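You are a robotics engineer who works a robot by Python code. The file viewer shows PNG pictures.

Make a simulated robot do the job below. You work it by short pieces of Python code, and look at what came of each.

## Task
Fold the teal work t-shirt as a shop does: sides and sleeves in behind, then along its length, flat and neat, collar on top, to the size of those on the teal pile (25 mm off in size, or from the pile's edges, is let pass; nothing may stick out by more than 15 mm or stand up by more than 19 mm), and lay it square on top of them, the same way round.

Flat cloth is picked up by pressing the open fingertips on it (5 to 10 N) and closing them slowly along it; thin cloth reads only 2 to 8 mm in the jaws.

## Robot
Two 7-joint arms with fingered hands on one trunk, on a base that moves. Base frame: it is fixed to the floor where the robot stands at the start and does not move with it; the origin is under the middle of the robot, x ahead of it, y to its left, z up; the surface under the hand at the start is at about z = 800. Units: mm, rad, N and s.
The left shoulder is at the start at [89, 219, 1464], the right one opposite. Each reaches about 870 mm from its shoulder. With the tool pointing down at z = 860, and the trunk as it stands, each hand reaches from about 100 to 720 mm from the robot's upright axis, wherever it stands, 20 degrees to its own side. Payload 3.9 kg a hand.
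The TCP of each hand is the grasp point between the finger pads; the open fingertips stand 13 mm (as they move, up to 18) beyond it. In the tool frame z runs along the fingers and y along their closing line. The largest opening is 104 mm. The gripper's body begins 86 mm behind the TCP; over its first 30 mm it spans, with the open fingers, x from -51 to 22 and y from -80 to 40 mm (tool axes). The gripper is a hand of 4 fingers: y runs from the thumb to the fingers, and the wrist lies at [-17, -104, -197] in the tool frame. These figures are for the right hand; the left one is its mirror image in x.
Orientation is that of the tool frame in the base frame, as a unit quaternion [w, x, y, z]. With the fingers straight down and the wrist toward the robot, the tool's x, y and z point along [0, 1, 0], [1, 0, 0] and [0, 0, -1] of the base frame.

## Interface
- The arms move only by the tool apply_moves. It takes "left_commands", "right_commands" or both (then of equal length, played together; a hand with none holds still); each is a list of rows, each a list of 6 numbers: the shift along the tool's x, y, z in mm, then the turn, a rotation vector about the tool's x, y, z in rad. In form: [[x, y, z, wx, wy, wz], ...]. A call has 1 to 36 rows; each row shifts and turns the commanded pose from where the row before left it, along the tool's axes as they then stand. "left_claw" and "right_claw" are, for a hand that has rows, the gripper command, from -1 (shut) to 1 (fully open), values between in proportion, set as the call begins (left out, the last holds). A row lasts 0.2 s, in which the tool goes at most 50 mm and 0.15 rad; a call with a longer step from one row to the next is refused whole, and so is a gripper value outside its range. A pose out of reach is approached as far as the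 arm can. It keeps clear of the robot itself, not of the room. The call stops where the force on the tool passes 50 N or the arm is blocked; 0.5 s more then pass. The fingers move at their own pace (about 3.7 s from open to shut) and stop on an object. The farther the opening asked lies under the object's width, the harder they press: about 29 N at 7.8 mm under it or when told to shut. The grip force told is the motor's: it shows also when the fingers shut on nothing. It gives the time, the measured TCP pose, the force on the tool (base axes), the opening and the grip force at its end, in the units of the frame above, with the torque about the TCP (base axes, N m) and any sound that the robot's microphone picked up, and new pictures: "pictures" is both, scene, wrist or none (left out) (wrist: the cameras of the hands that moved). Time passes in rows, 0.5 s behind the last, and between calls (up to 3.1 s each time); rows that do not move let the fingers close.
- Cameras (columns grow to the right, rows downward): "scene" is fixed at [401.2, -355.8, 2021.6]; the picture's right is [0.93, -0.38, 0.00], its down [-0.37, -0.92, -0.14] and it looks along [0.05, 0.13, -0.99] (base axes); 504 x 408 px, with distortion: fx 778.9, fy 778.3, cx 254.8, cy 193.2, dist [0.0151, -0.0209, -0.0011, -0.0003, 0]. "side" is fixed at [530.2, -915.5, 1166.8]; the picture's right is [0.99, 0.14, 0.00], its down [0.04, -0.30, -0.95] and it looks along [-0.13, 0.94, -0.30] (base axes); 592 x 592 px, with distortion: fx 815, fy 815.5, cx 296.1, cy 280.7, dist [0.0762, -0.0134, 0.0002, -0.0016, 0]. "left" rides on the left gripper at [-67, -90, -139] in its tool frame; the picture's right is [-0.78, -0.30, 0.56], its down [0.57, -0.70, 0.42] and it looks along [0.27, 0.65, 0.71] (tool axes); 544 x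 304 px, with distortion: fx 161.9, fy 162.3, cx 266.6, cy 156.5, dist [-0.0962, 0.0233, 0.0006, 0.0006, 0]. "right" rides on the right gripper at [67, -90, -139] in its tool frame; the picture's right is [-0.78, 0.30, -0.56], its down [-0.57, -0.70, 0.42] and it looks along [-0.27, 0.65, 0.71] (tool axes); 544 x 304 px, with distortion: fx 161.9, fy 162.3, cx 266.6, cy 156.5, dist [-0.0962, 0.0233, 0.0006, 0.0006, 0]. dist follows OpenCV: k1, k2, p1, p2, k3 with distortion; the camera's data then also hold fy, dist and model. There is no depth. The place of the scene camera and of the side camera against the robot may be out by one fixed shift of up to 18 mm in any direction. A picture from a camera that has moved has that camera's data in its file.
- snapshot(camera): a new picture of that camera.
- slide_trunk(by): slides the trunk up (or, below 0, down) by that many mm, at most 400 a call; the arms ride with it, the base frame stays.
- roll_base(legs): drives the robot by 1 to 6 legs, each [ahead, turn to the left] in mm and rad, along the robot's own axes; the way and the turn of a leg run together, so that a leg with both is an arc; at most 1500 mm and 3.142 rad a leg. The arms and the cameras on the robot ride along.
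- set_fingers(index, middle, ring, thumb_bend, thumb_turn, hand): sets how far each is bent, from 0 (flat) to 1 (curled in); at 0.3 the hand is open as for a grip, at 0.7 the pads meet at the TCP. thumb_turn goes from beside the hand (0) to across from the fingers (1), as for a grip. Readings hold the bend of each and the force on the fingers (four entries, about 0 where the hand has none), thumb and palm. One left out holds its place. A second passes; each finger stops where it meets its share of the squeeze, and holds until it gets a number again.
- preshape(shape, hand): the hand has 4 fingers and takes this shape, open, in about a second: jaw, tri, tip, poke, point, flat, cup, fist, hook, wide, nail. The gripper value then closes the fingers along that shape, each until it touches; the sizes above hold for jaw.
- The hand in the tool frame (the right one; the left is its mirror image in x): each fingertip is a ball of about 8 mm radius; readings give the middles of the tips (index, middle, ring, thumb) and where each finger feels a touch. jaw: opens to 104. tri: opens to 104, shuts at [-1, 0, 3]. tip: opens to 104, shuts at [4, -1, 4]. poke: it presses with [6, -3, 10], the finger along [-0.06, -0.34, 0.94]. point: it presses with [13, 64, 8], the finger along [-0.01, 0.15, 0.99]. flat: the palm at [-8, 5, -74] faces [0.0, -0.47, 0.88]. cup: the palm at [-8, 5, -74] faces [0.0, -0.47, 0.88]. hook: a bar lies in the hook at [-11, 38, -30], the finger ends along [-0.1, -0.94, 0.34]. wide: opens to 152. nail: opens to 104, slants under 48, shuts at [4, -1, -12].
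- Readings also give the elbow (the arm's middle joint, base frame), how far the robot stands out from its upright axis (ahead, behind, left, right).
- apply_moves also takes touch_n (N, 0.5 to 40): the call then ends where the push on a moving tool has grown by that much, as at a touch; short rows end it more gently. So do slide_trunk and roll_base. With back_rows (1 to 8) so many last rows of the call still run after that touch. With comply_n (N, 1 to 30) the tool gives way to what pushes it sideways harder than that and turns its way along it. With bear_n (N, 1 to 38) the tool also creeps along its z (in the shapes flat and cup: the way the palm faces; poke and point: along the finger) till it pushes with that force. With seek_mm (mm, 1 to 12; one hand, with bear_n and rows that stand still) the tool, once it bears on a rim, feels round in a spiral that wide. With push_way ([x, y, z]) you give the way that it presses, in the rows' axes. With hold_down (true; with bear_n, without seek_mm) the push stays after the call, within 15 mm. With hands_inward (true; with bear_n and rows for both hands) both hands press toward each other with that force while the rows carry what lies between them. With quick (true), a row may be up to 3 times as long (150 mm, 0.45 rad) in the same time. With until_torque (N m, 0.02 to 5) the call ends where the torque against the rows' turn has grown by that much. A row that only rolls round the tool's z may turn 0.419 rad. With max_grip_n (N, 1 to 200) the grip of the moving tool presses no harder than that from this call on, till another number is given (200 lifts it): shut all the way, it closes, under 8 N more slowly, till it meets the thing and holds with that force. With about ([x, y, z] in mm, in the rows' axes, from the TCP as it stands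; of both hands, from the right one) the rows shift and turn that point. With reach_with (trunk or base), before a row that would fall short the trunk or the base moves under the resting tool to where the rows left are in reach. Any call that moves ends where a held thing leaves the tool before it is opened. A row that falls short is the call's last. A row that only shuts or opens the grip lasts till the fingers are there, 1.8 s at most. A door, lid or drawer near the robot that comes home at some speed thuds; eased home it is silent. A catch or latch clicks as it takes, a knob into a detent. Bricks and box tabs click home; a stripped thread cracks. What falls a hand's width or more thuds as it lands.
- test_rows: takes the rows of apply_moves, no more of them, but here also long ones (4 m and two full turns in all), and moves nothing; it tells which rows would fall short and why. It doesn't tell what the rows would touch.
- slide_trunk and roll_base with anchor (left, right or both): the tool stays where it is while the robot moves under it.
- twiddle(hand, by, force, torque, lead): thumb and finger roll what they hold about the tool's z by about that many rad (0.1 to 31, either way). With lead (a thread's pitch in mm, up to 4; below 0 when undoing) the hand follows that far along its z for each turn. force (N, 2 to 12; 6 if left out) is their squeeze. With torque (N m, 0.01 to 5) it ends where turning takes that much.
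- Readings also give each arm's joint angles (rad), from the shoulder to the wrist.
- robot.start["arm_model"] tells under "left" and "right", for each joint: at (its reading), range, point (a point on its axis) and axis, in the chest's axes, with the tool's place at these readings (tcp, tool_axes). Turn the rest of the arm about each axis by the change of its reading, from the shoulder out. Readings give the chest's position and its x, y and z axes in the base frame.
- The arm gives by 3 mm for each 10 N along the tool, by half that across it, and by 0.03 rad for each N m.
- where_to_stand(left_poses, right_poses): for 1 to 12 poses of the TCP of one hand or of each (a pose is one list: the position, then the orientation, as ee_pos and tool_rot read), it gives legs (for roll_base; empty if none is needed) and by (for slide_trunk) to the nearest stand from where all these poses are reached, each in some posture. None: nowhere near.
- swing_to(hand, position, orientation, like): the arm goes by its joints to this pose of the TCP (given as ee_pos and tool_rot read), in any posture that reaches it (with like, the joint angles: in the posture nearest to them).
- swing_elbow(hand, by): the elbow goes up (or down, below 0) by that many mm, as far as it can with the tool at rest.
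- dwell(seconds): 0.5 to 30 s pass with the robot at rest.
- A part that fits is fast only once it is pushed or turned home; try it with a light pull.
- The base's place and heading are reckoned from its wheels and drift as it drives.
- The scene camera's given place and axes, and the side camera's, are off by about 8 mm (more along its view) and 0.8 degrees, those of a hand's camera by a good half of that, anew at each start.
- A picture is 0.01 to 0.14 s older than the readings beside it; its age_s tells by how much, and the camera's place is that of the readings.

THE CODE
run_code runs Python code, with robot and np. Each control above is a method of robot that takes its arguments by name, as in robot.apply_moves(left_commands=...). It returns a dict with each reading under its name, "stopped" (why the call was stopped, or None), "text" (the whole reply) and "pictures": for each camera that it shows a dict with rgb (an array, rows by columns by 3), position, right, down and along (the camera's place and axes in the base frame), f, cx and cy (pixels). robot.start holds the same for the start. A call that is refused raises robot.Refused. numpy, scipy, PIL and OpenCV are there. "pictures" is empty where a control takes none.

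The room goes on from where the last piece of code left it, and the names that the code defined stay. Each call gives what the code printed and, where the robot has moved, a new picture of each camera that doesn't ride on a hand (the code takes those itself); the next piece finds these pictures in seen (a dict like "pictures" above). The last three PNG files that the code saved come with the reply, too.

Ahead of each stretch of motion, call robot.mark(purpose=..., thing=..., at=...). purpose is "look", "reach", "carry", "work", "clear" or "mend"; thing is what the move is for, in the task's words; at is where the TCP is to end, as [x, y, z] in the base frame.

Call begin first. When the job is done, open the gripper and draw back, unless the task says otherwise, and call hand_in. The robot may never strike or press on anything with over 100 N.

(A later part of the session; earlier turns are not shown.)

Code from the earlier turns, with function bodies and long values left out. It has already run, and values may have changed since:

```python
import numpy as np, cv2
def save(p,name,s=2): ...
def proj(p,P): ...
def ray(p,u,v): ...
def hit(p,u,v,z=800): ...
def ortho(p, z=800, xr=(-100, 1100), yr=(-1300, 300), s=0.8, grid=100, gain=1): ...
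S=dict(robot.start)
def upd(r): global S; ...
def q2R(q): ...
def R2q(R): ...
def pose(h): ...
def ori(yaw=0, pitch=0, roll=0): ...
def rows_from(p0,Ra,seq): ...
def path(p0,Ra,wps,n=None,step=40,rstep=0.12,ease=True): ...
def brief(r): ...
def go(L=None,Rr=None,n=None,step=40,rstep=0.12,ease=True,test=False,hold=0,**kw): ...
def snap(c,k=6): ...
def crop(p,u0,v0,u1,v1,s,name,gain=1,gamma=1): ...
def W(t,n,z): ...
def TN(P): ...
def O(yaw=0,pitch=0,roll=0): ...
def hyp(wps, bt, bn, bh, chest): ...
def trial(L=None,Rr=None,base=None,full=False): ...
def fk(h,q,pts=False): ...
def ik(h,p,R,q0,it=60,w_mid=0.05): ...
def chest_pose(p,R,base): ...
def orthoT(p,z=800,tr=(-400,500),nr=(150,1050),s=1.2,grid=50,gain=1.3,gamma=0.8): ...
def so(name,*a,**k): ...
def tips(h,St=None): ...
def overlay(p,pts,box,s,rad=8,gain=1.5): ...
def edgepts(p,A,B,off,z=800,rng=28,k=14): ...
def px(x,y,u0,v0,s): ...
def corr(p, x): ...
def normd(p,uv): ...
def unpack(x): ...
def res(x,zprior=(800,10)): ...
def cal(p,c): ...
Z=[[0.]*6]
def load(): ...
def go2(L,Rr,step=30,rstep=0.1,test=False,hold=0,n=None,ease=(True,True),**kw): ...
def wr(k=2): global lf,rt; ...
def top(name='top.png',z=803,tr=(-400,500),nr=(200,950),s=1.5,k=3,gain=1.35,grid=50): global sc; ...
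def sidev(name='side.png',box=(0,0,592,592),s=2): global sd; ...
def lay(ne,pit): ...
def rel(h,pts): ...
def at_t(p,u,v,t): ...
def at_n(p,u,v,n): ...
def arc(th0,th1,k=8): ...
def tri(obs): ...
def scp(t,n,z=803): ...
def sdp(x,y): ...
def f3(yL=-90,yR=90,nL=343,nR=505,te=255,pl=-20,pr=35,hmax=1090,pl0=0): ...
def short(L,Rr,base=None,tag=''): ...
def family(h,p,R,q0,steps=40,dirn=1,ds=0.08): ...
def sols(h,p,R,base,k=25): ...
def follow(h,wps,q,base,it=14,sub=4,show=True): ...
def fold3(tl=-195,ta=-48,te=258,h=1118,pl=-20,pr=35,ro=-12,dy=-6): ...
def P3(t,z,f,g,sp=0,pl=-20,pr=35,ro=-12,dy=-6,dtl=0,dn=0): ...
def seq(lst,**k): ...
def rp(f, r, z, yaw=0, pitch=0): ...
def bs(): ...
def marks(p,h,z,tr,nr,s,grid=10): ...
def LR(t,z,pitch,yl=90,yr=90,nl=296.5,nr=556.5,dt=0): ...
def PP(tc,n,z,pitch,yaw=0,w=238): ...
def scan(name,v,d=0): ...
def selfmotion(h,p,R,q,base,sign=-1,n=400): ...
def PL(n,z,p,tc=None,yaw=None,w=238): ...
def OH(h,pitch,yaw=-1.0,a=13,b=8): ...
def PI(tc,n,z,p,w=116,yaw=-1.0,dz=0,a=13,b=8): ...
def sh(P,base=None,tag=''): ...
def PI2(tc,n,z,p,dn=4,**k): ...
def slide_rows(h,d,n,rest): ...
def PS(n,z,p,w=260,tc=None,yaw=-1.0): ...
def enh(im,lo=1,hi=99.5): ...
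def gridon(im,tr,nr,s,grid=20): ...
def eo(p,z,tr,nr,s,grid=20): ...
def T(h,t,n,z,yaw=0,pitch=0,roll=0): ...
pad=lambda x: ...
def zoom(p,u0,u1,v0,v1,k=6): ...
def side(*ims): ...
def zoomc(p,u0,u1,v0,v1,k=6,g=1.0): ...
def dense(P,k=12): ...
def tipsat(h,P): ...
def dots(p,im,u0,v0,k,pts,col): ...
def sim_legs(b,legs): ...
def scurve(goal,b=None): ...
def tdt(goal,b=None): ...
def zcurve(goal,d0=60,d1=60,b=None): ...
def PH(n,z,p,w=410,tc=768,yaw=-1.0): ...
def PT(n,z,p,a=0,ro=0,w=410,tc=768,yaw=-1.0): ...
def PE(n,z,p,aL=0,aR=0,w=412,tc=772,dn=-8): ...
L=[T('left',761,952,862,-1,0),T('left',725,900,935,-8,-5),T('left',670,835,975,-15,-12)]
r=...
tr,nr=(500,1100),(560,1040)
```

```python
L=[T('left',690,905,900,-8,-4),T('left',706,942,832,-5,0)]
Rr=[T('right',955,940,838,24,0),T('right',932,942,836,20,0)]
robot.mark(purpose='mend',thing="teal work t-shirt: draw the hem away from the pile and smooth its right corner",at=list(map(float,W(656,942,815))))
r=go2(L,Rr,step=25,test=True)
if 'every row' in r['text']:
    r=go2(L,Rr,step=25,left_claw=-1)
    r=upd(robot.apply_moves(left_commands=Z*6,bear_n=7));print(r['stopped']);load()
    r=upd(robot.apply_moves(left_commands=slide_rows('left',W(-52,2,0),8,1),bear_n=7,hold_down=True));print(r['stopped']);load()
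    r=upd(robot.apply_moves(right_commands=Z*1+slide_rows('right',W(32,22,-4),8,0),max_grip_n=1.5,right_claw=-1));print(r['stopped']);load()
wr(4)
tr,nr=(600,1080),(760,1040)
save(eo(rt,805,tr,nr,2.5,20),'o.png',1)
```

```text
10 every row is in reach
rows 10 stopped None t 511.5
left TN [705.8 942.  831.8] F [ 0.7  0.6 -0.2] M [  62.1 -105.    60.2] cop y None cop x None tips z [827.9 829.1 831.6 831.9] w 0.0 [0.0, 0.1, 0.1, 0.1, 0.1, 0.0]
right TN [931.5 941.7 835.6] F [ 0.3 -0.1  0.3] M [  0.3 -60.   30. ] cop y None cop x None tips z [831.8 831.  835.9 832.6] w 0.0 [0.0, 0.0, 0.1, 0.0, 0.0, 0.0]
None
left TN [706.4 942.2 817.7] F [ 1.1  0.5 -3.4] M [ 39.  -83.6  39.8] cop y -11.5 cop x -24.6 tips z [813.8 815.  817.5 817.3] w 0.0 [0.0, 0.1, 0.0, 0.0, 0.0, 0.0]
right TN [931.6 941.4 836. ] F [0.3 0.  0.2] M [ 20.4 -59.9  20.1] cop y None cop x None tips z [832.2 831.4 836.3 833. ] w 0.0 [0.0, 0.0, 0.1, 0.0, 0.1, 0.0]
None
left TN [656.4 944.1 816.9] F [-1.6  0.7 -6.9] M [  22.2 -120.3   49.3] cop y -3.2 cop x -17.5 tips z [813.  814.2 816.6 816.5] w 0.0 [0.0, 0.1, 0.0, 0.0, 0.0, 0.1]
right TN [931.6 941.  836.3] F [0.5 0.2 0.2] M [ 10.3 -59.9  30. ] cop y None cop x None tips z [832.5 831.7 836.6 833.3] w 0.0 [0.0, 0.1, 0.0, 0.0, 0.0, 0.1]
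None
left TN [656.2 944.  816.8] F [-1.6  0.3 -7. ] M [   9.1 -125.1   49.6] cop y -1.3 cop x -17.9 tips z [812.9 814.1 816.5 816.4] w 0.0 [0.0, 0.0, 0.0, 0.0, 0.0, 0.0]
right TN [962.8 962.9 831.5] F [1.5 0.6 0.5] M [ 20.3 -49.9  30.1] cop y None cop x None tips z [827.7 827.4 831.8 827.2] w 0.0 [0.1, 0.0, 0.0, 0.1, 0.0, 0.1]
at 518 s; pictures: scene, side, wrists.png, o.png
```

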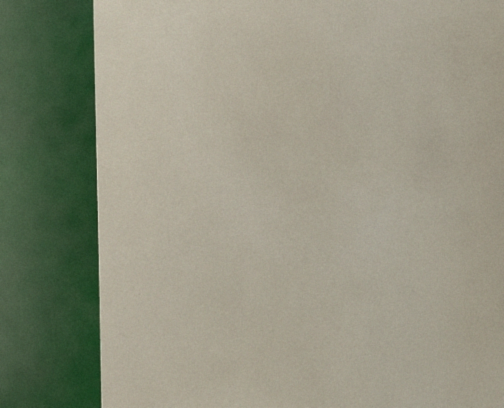

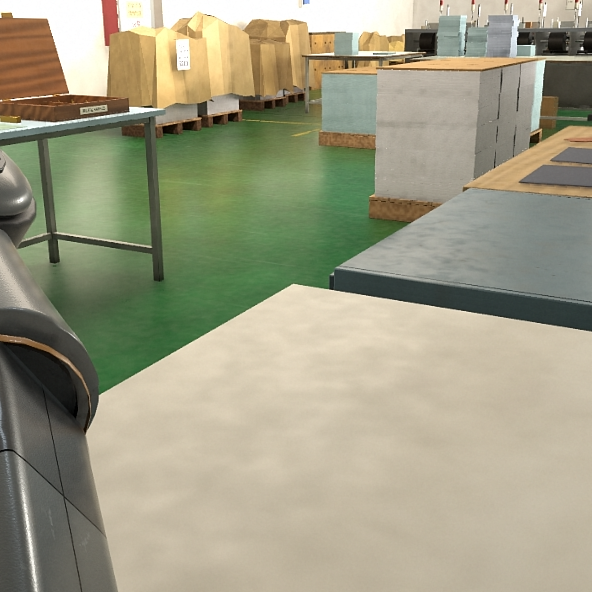

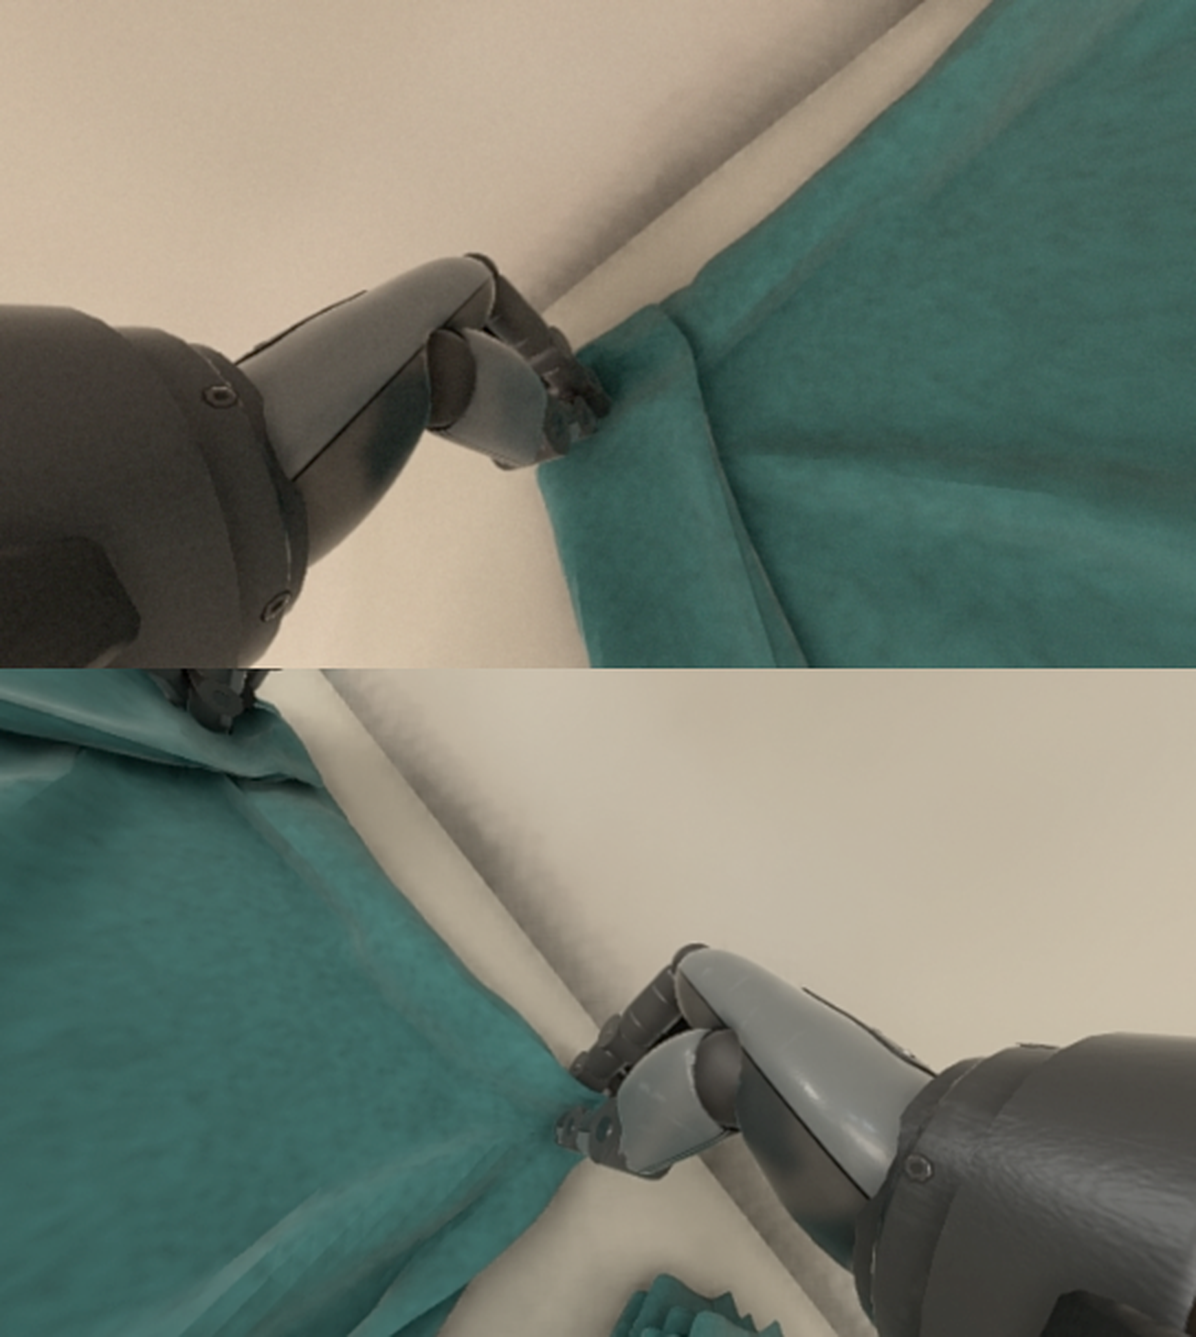

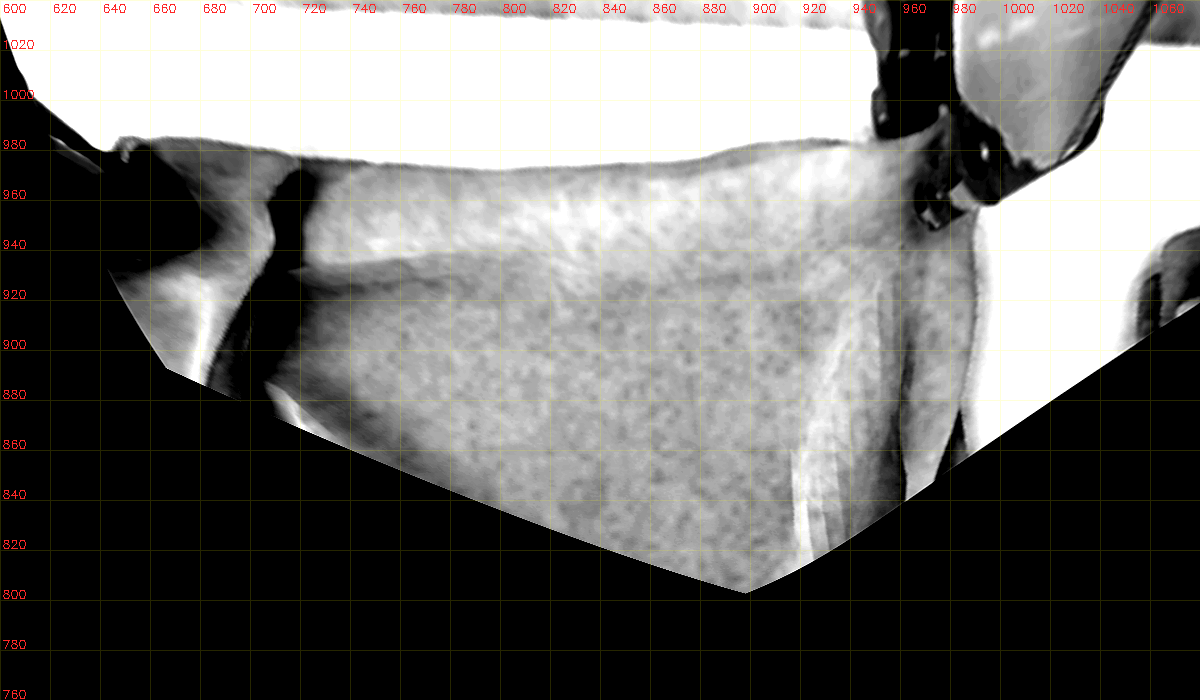

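```python
tr,nr=(580,860),(820,1020)
save(eo(lf,806,tr,nr,4,20),'o.png',1)
```

```text
at 518 s; pictures: o.png
```

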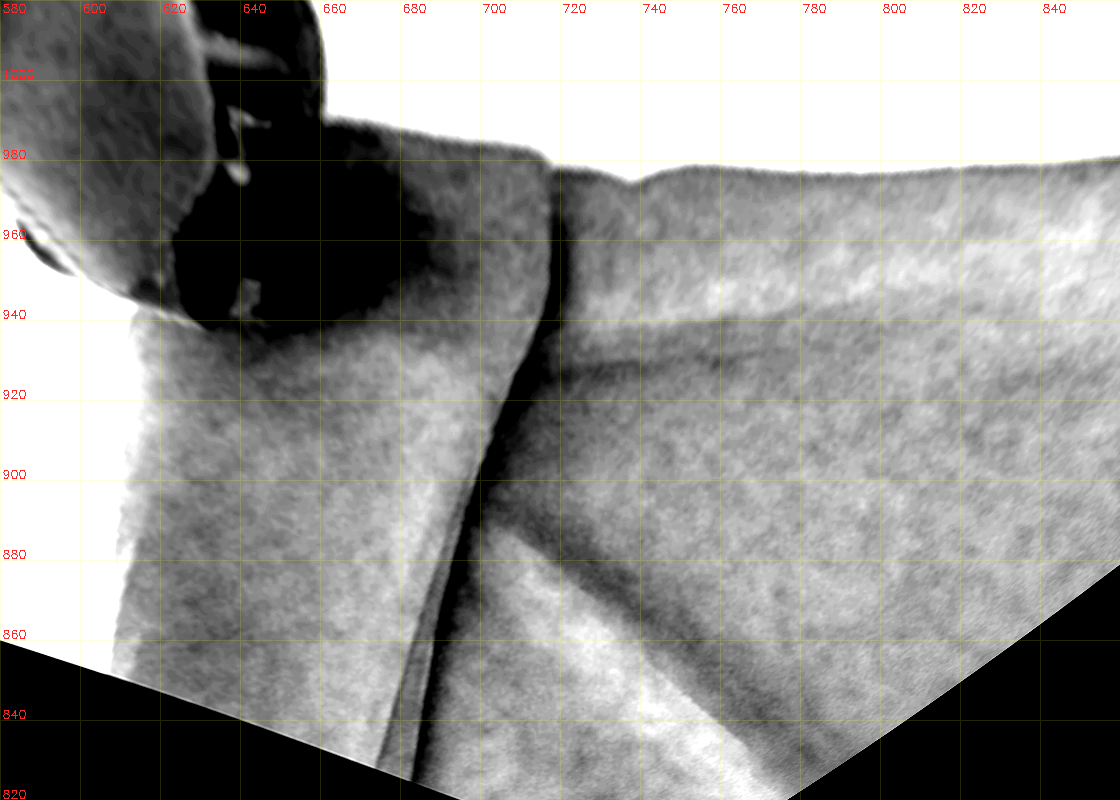

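```python
Rr=[T('right',935,960,860,24,0),T('right',886,955,887,30,0),T('right',842,953,862,34,0),T('right',809,953,829,36,0)]
robot.mark(purpose='mend',thing="teal work t-shirt: fold its right side in at the hem",at=list(map(float,Rr[-1][0])))
r=go(Rr=Rr,step=18,test=True)
if 'every row' in r['text']:
    r=upd(robot.apply_moves(right_commands=Z*2,right_claw=-1,max_grip_n=200));print(S['right_gripper_force'])
    r=go(Rr=Rr,step=18)
wr(4)
tr,nr=(600,1080),(760,1040)
save(np.vstack([eo(lf,806,tr,nr,2.2,20),eo(rt,806,tr,nr,2.2,20)]),'o.png',1)
```

```text
13 every row is in reach
right fingertips at the last pose, as now bent (base frame): [[628.0, -1074.0, 825.0], [632.0, -1091.0, 825.0], [636.0, -1109.0, 829.0], [613.0, -1086.0, 825.0]]
29.7
stopped: None
left pos [ 671.  -933.3  816.9] F [0.3, -1.0, 6.9] w 0.0 gf 29.2
right pos [  627.6 -1081.    828.6] F [0.0, 0.2, 1.3] w 0.0 gf 28.7
base [-45.6, -819.8, -0.364] chest [-45.6, -817.9, 1248.9] t 522.2
at 522 s; pictures: scene, side, wrists.png, o.png
```

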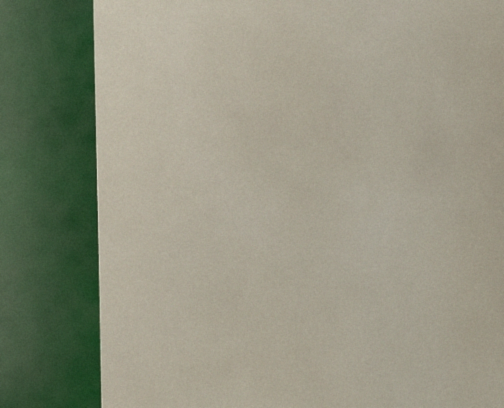

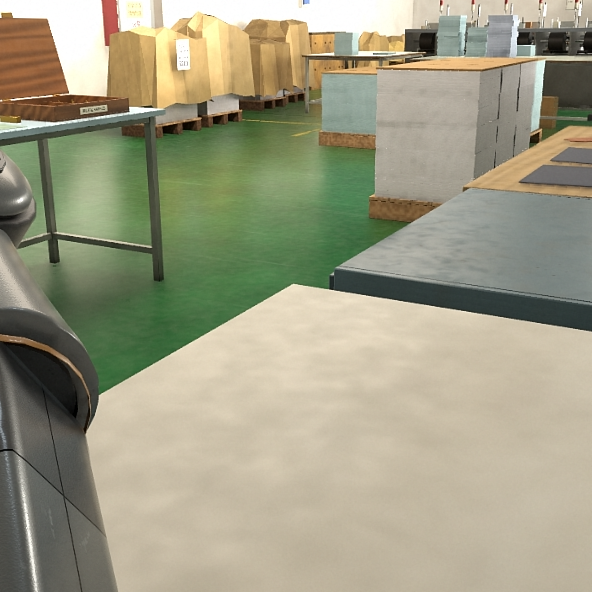

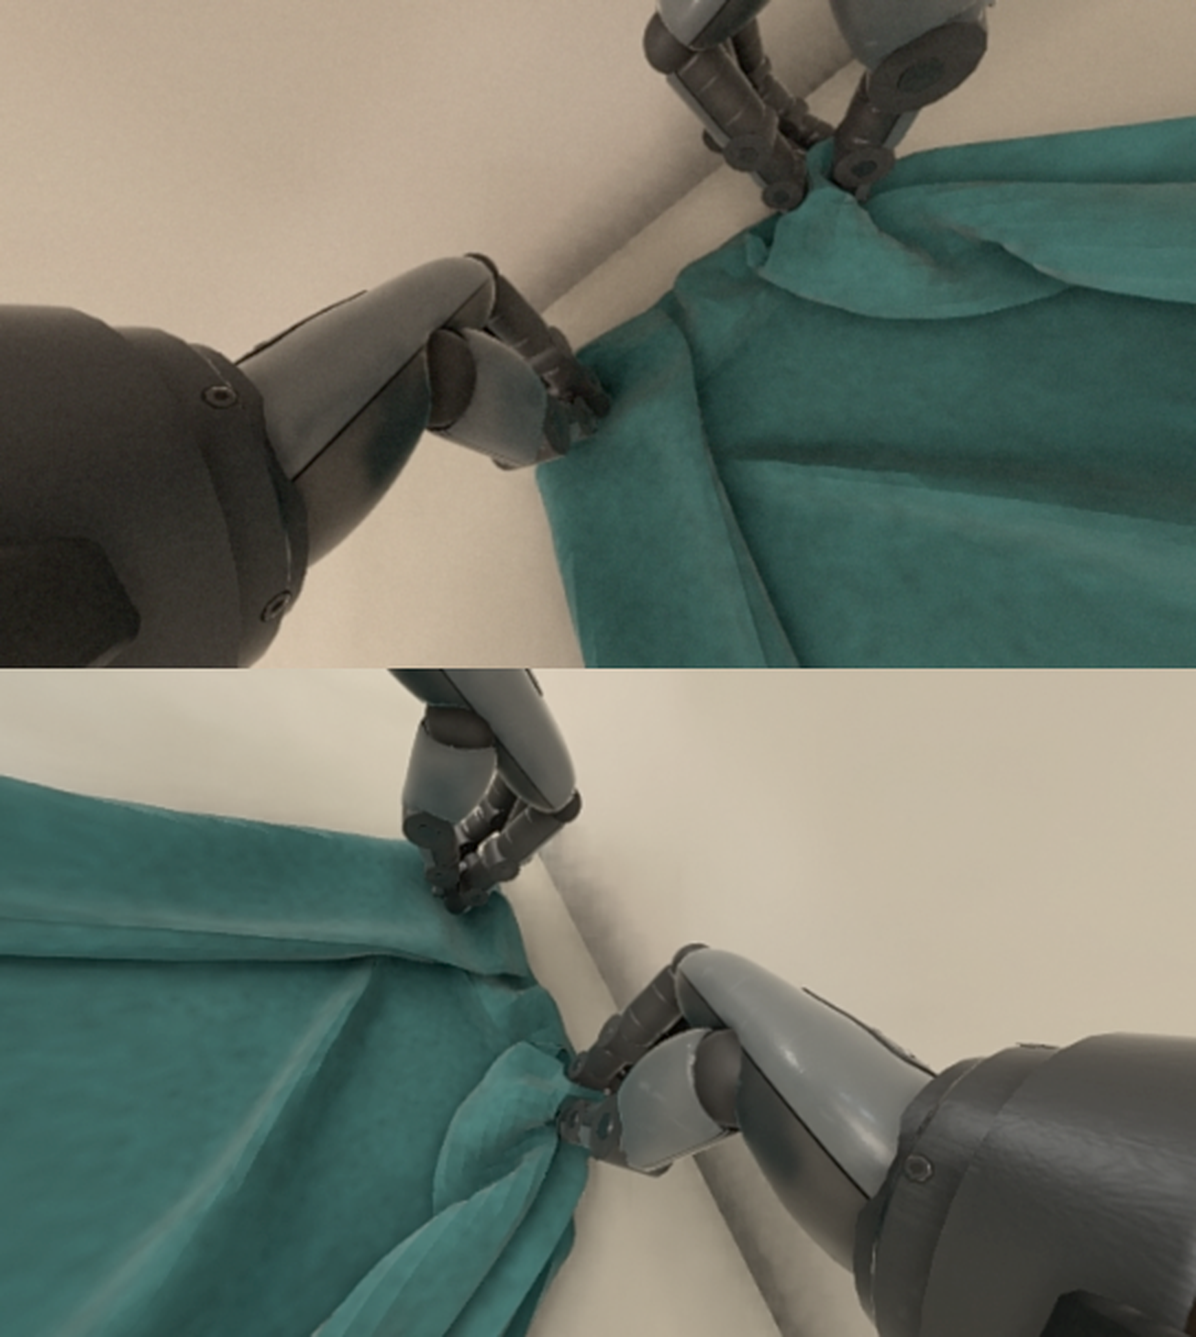

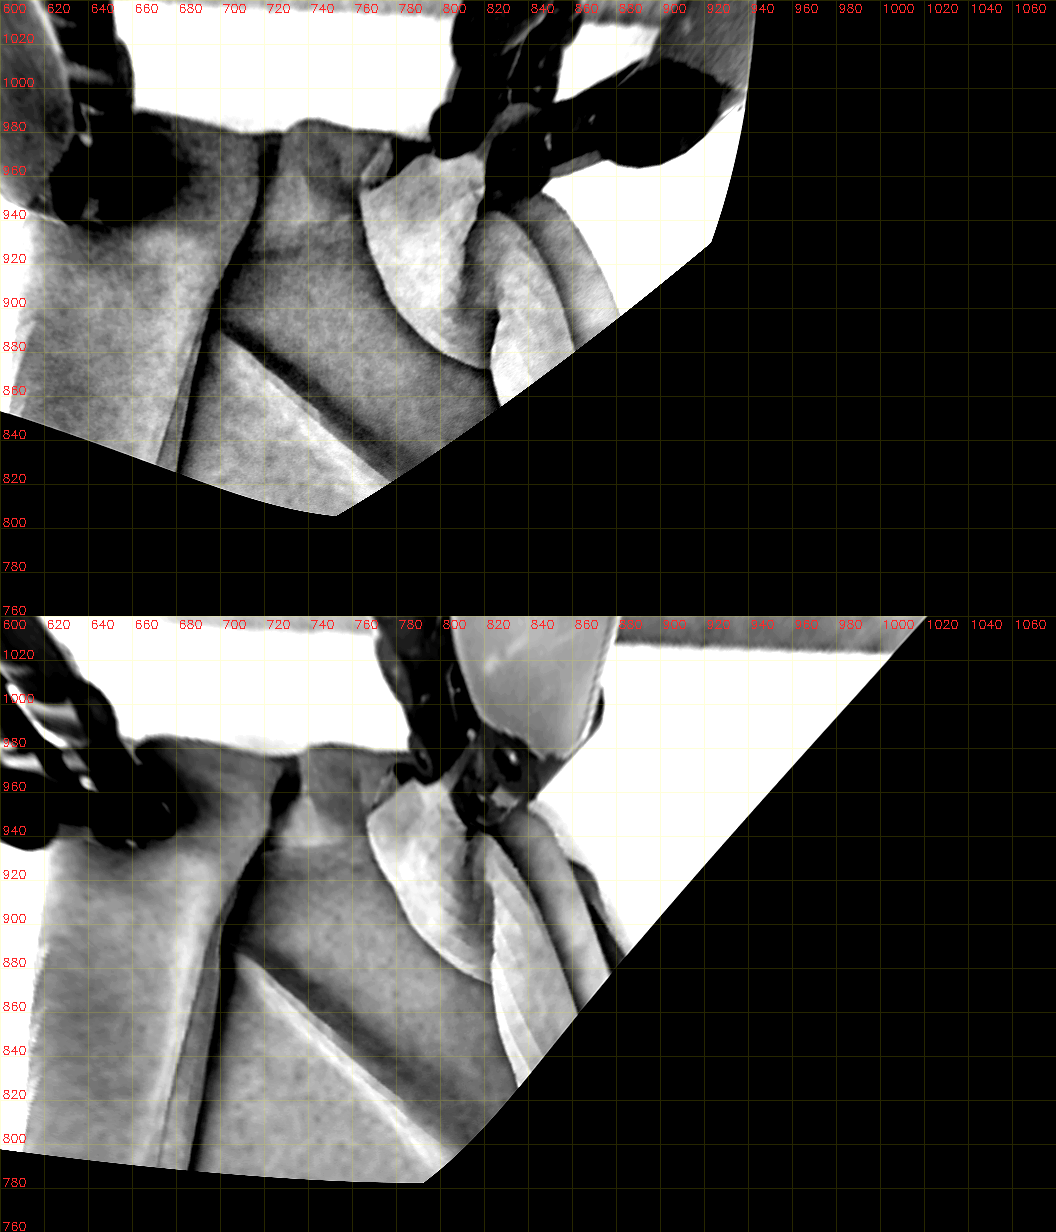

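```python
Rr=[T('right',850,954,868,30,0,-5),T('right',895,956,882,20,0,-12),T('right',935,960,864,12,0,-15),T('right',958,962,842,8,0,-15)]
robot.mark(purpose='mend',thing="teal work t-shirt: draw the pleated right corner out again",at=list(map(float,Rr[-1][0])))
r=go(Rr=Rr,step=20,test=True)
if 'every row' in r['text']: r=go(Rr=Rr,step=20)
wr(4)
for yw,pt,ro in [(0,0,-45),(0,10,-55),(-15,10,-55),(0,20,-60),(15,15,-45),(-20,20,-65)]:
    Rr=[T('right',890,955,890,(8+yw)/2,pt/2,(ro-15)/2),T('right',845,953,866,yw,pt,ro*0.9),T('right',806,953,832,yw,pt,ro)]
    L=[T('left',620,900,900,0,0),T('left',520,850,930,0,-5),T('left',470,800,950,0,-8)]
    short(L,Rr,None,str((yw,pt,ro)))
```

```text
11 every row is in reach
right fingertips at the last pose, as now bent (base frame): [[591.0, -1219.0, 836.0], [586.0, -1236.0, 841.0], [582.0, -1252.0, 849.0], [574.0, -1223.0, 839.0]]
stopped: None
left pos [ 671.1 -933.2  816.9] F [-0.2, -1.2, 7.0] w 0.0 gf 28.9
right pos [  587.6 -1224.1   841.4] F [-0.1, 1.4, -0.8] w 0.0 gf 29.4
base [-45.6, -819.8, -0.364] chest [-45.3, -817.7, 1248.9] t 525.0
(0, 0, -45) None right: row 2, 3 (row 2: the arm is stretched; short by 7.0 mm and 0.017 rad
(0, 10, -55) None right: row 3 (row 3: the arm is stretched; short by 50.0 mm and 0.087 rad
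(-15, 10, -55) None right: row 2, 3 (row 2: the arm is stretched; short by 26.0 mm and 0.157 rad
(0, 20, -60) None right: row 3 (row 3: the arm is stretched; short by 32.0 mm and 0.07 rad
(15, 15, -45) None every row is in reach
(-20, 20, -65) None right: row 2, 3 (row 2: the arm is stretched; short by 31.0 mm and 0.227 rad
at 525 s; pictures: scene, side, wrists.png
```

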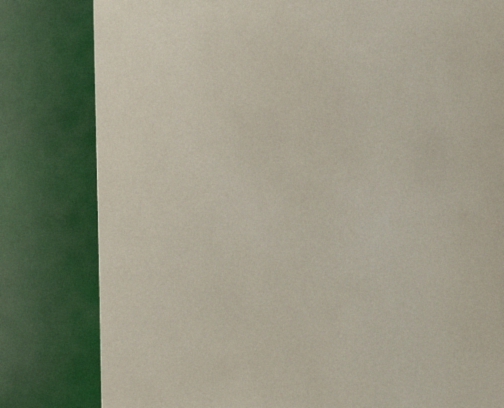

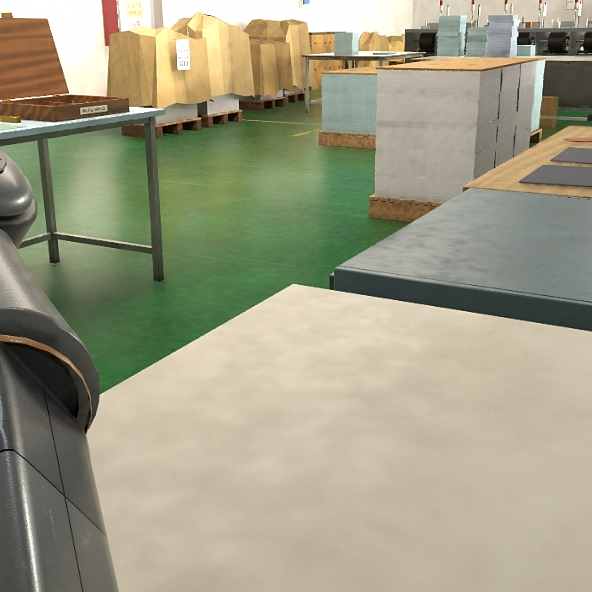

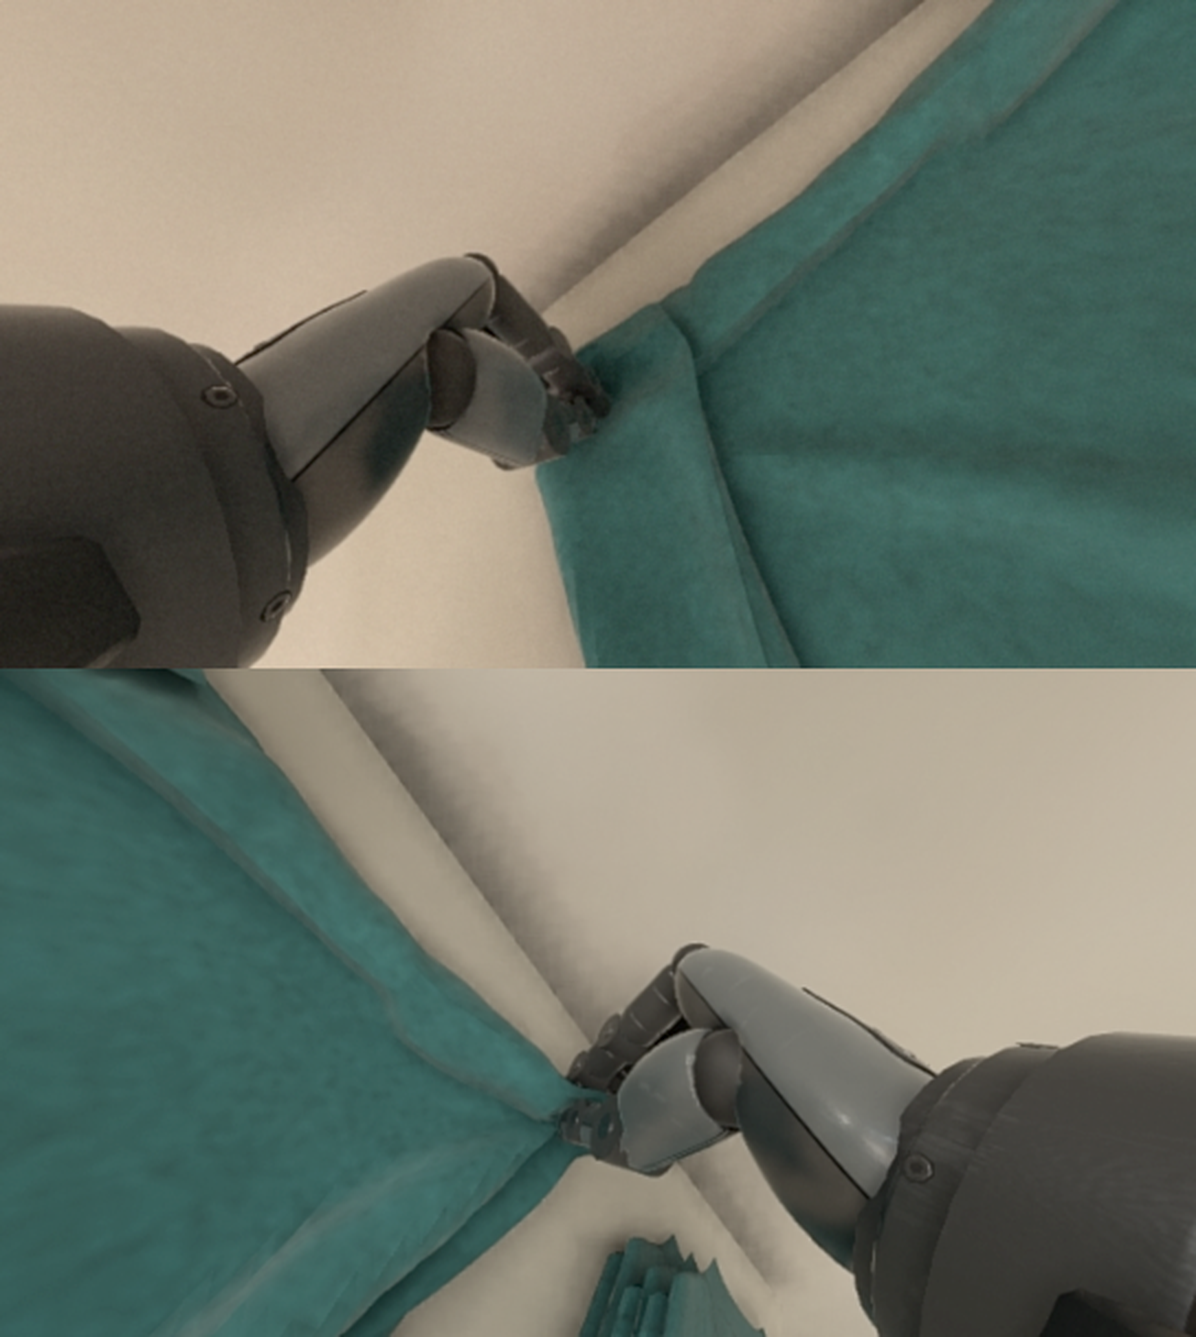

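```python
Rr=[T('right',952,962,850,8,2,-20),T('right',925,958,876,10,8,-32),T('right',884,954,893,13,13,-42),T('right',846,953,880,15,15,-46),T('right',818,953,858,15,15,-47)]
L=[T('left',654,944,845,-5,0),T('left',590,915,905,-8,-2),T('left',530,880,935,-12,-5),T('left',490,860,945,-15,-6),T('left',470,850,950,-18,-6)]
robot.mark(purpose='mend',thing="teal work t-shirt: fold its right side in at the hem",at=list(map(float,Rr[-1][0])))
r=go2(L,Rr,step=28,rstep=0.08,test=True)
if 'every row' in r['text']: r=go2(L,Rr,step=28,rstep=0.08)
wr(4)
```

```text
13 every row is in reach
rows 13 stopped None t 528.2
left TN [468.6 850.1 945.9] F [ 0.6  0.5 -0.3] M [ 63.4 -92.6  60. ] cop y None cop x None tips z [942.  941.6 945.  946. ] w 0.0 [0.0, 0.0, 0.0, 0.0, 0.0, 0.0]
right TN [818.  954.3 857.9] F [ 0.8 -1.3 -0.2] M [-188.5 -173.4  100.1] cop y None cop x None tips z [850.8 863.3 879.7 854.6] w 0.0 [0.1, 0.0, 0.0, 0.1, 0.0, 0.0]
at 528 s; pictures: scene, side, wrists.png
```

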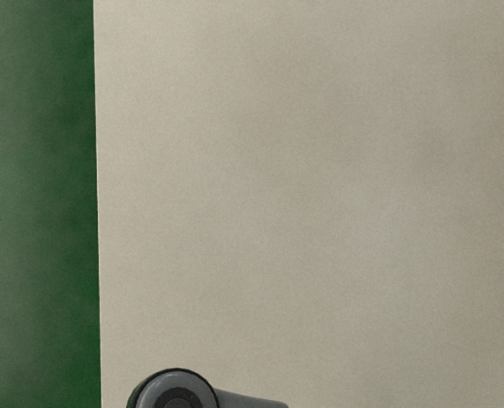

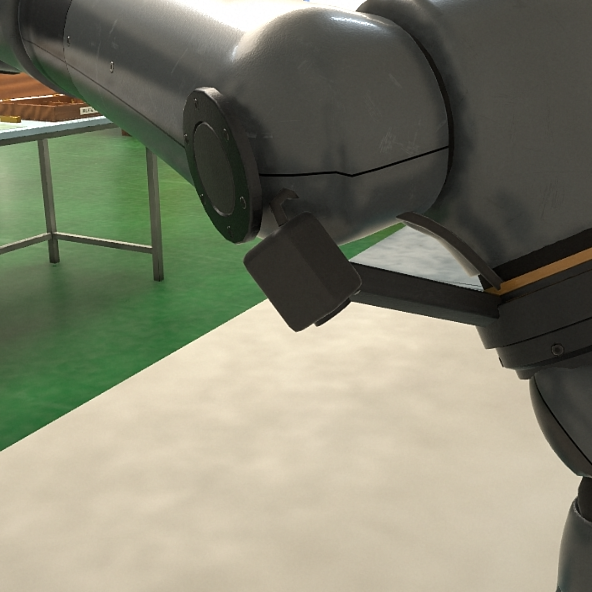

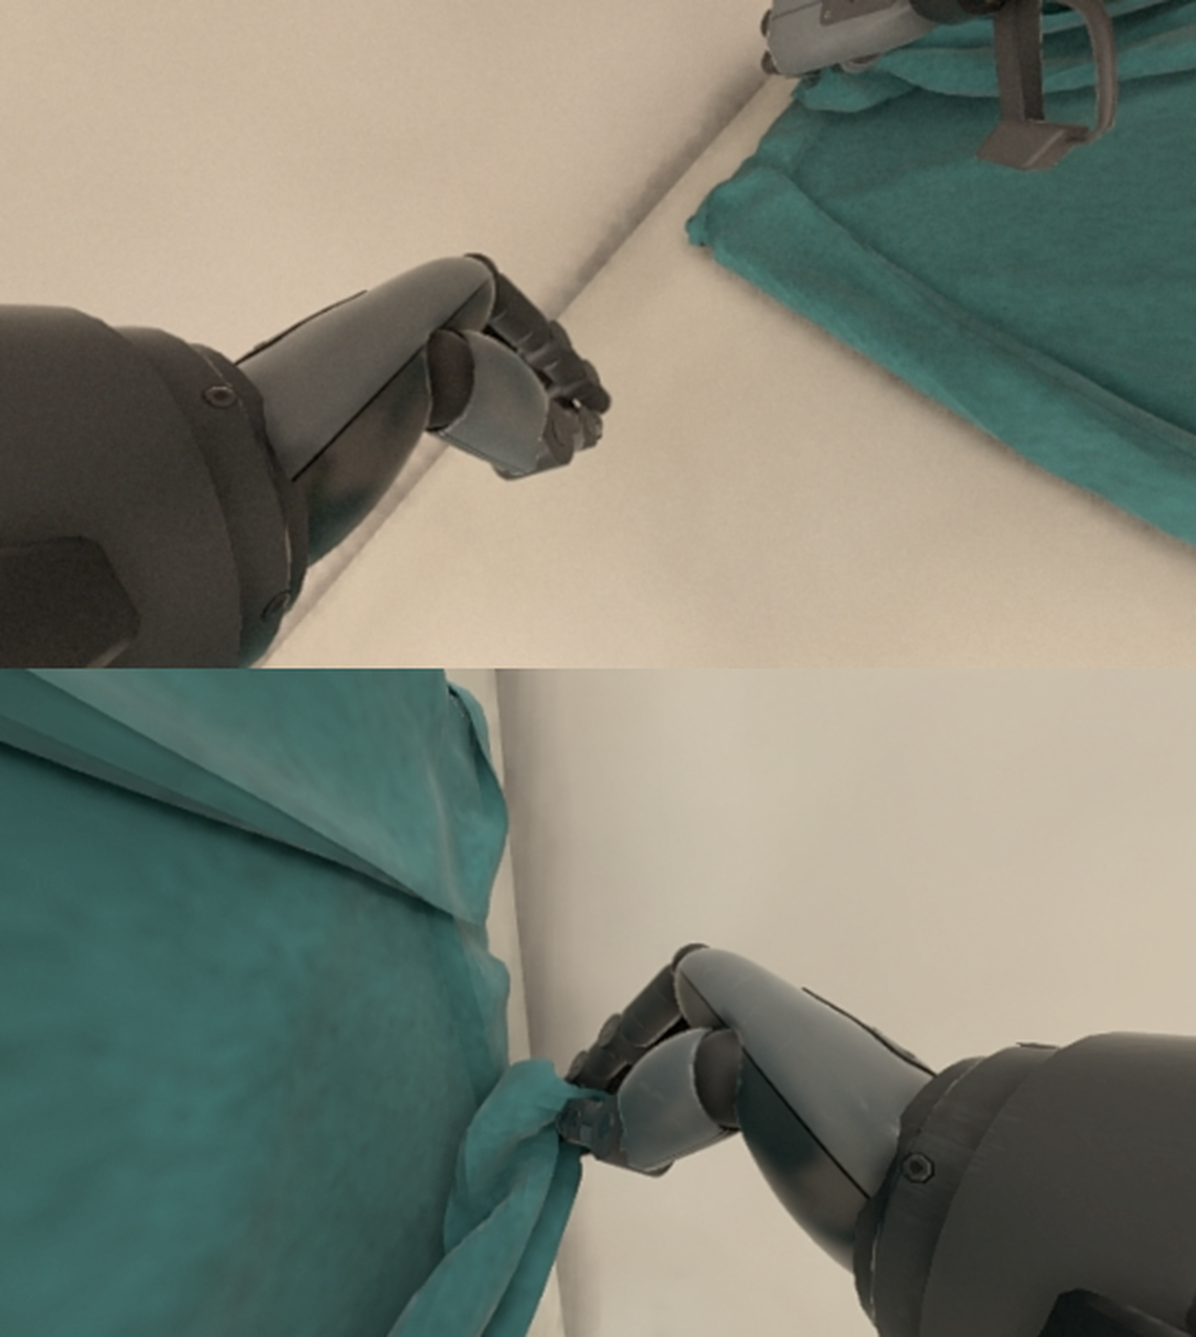

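```python
wr(3);load();bs()
save(side(eo(lf,802,(450,1100),(550,1050),1.2,50),eo(rt,802,(450,1100),(550,1050),1.2,50)),'o.png',1)
```

```text
left TN [468.6 850.1 945.9] F [ 0.6  0.5 -0.3] M [ 63.4 -92.6  60. ] cop y None cop x None tips z [942.  941.6 945.  946. ] w 0.0 [0.0, 0.0, 0.0, 0.0, 0.0, 0.0]
right TN [818.  954.3 857.9] F [ 0.8 -1.3 -0.2] M [-188.5 -173.4  100.1] cop y None cop x None tips z [850.8 863.3 879.7 854.6] w 0.0 [0.1, 0.0, 0.0, 0.1, 0.0, 0.0]
base t,n [788.  230.7] heading -1.4 chest 1250.0
at 528 s; pictures: wrists.png, o.png
```

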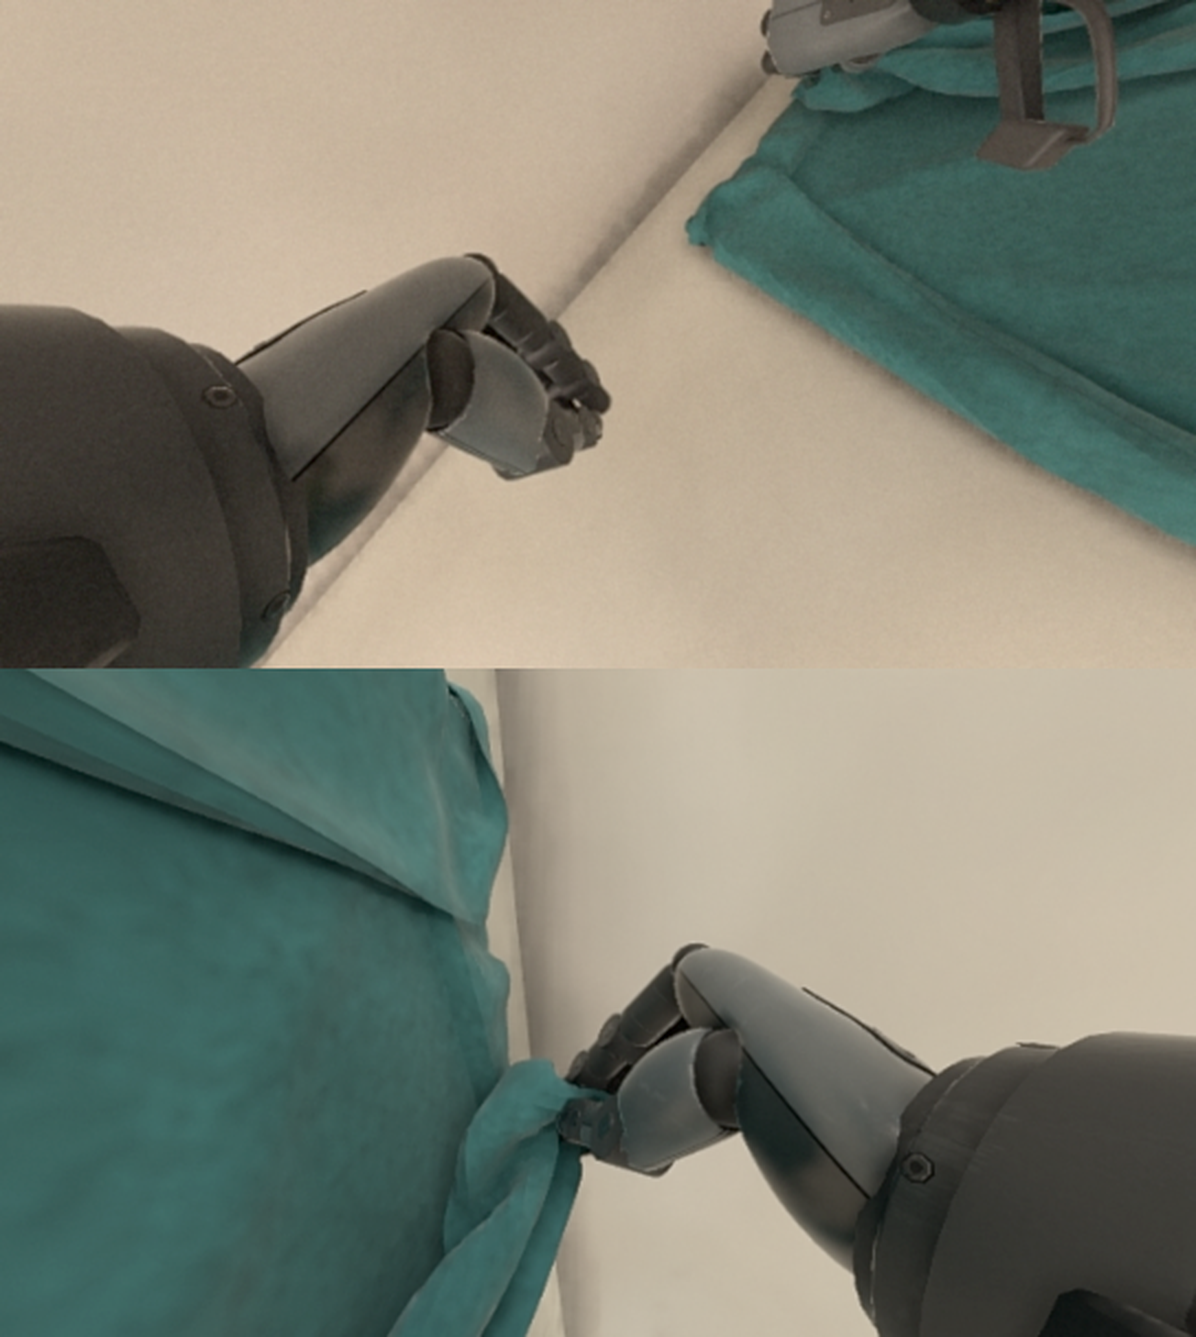

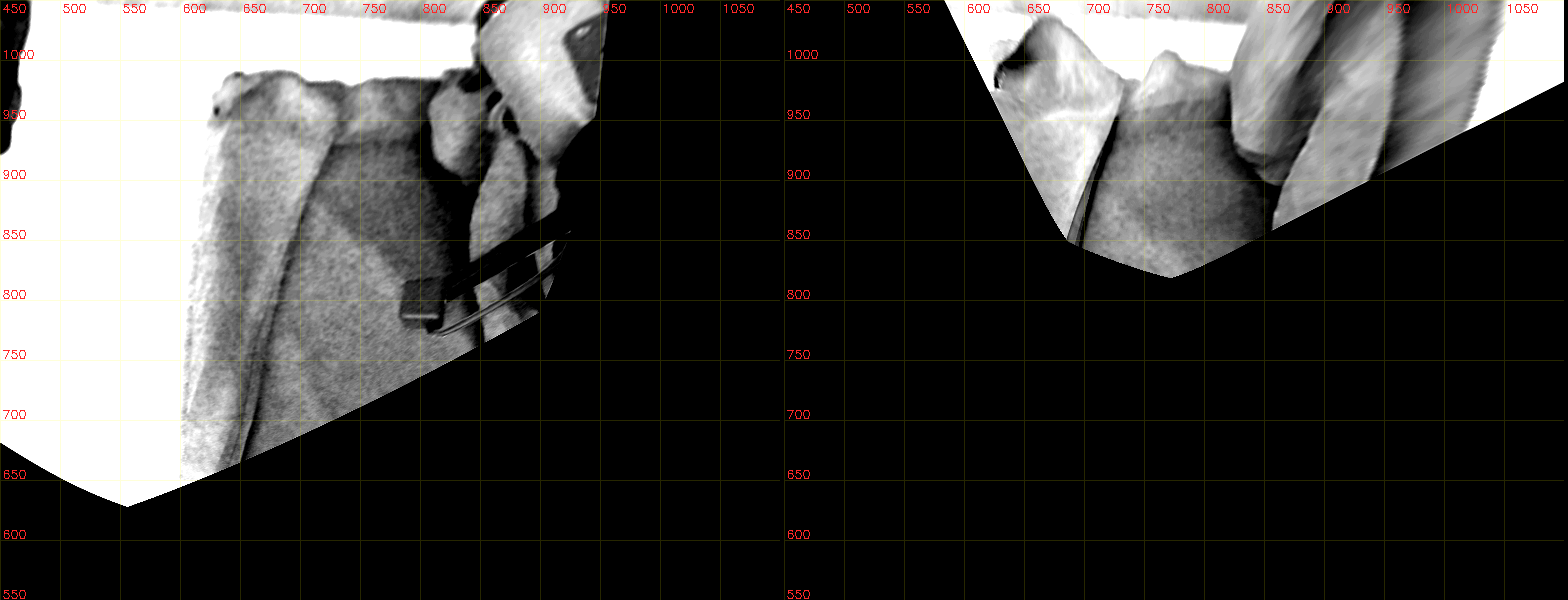

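```python
save(side(zoomc(lf,340,544,0,130,5)),'a.png',1)
save(side(zoomc(rt,150,330,120,304,5)),'b.png',1)
print(TN(lf['position']),TN(rt['position']),[TN(x).round() for x in tips('right')])
```

```text
[ 509.2  758.6 1096.3] [719.6 802.6 889. ] [array([815., 957., 851.]), array([827., 959., 863.]), array([837., 960., 880.]), array([826., 944., 855.])]
at 528 s; pictures: a.png, b.png
```

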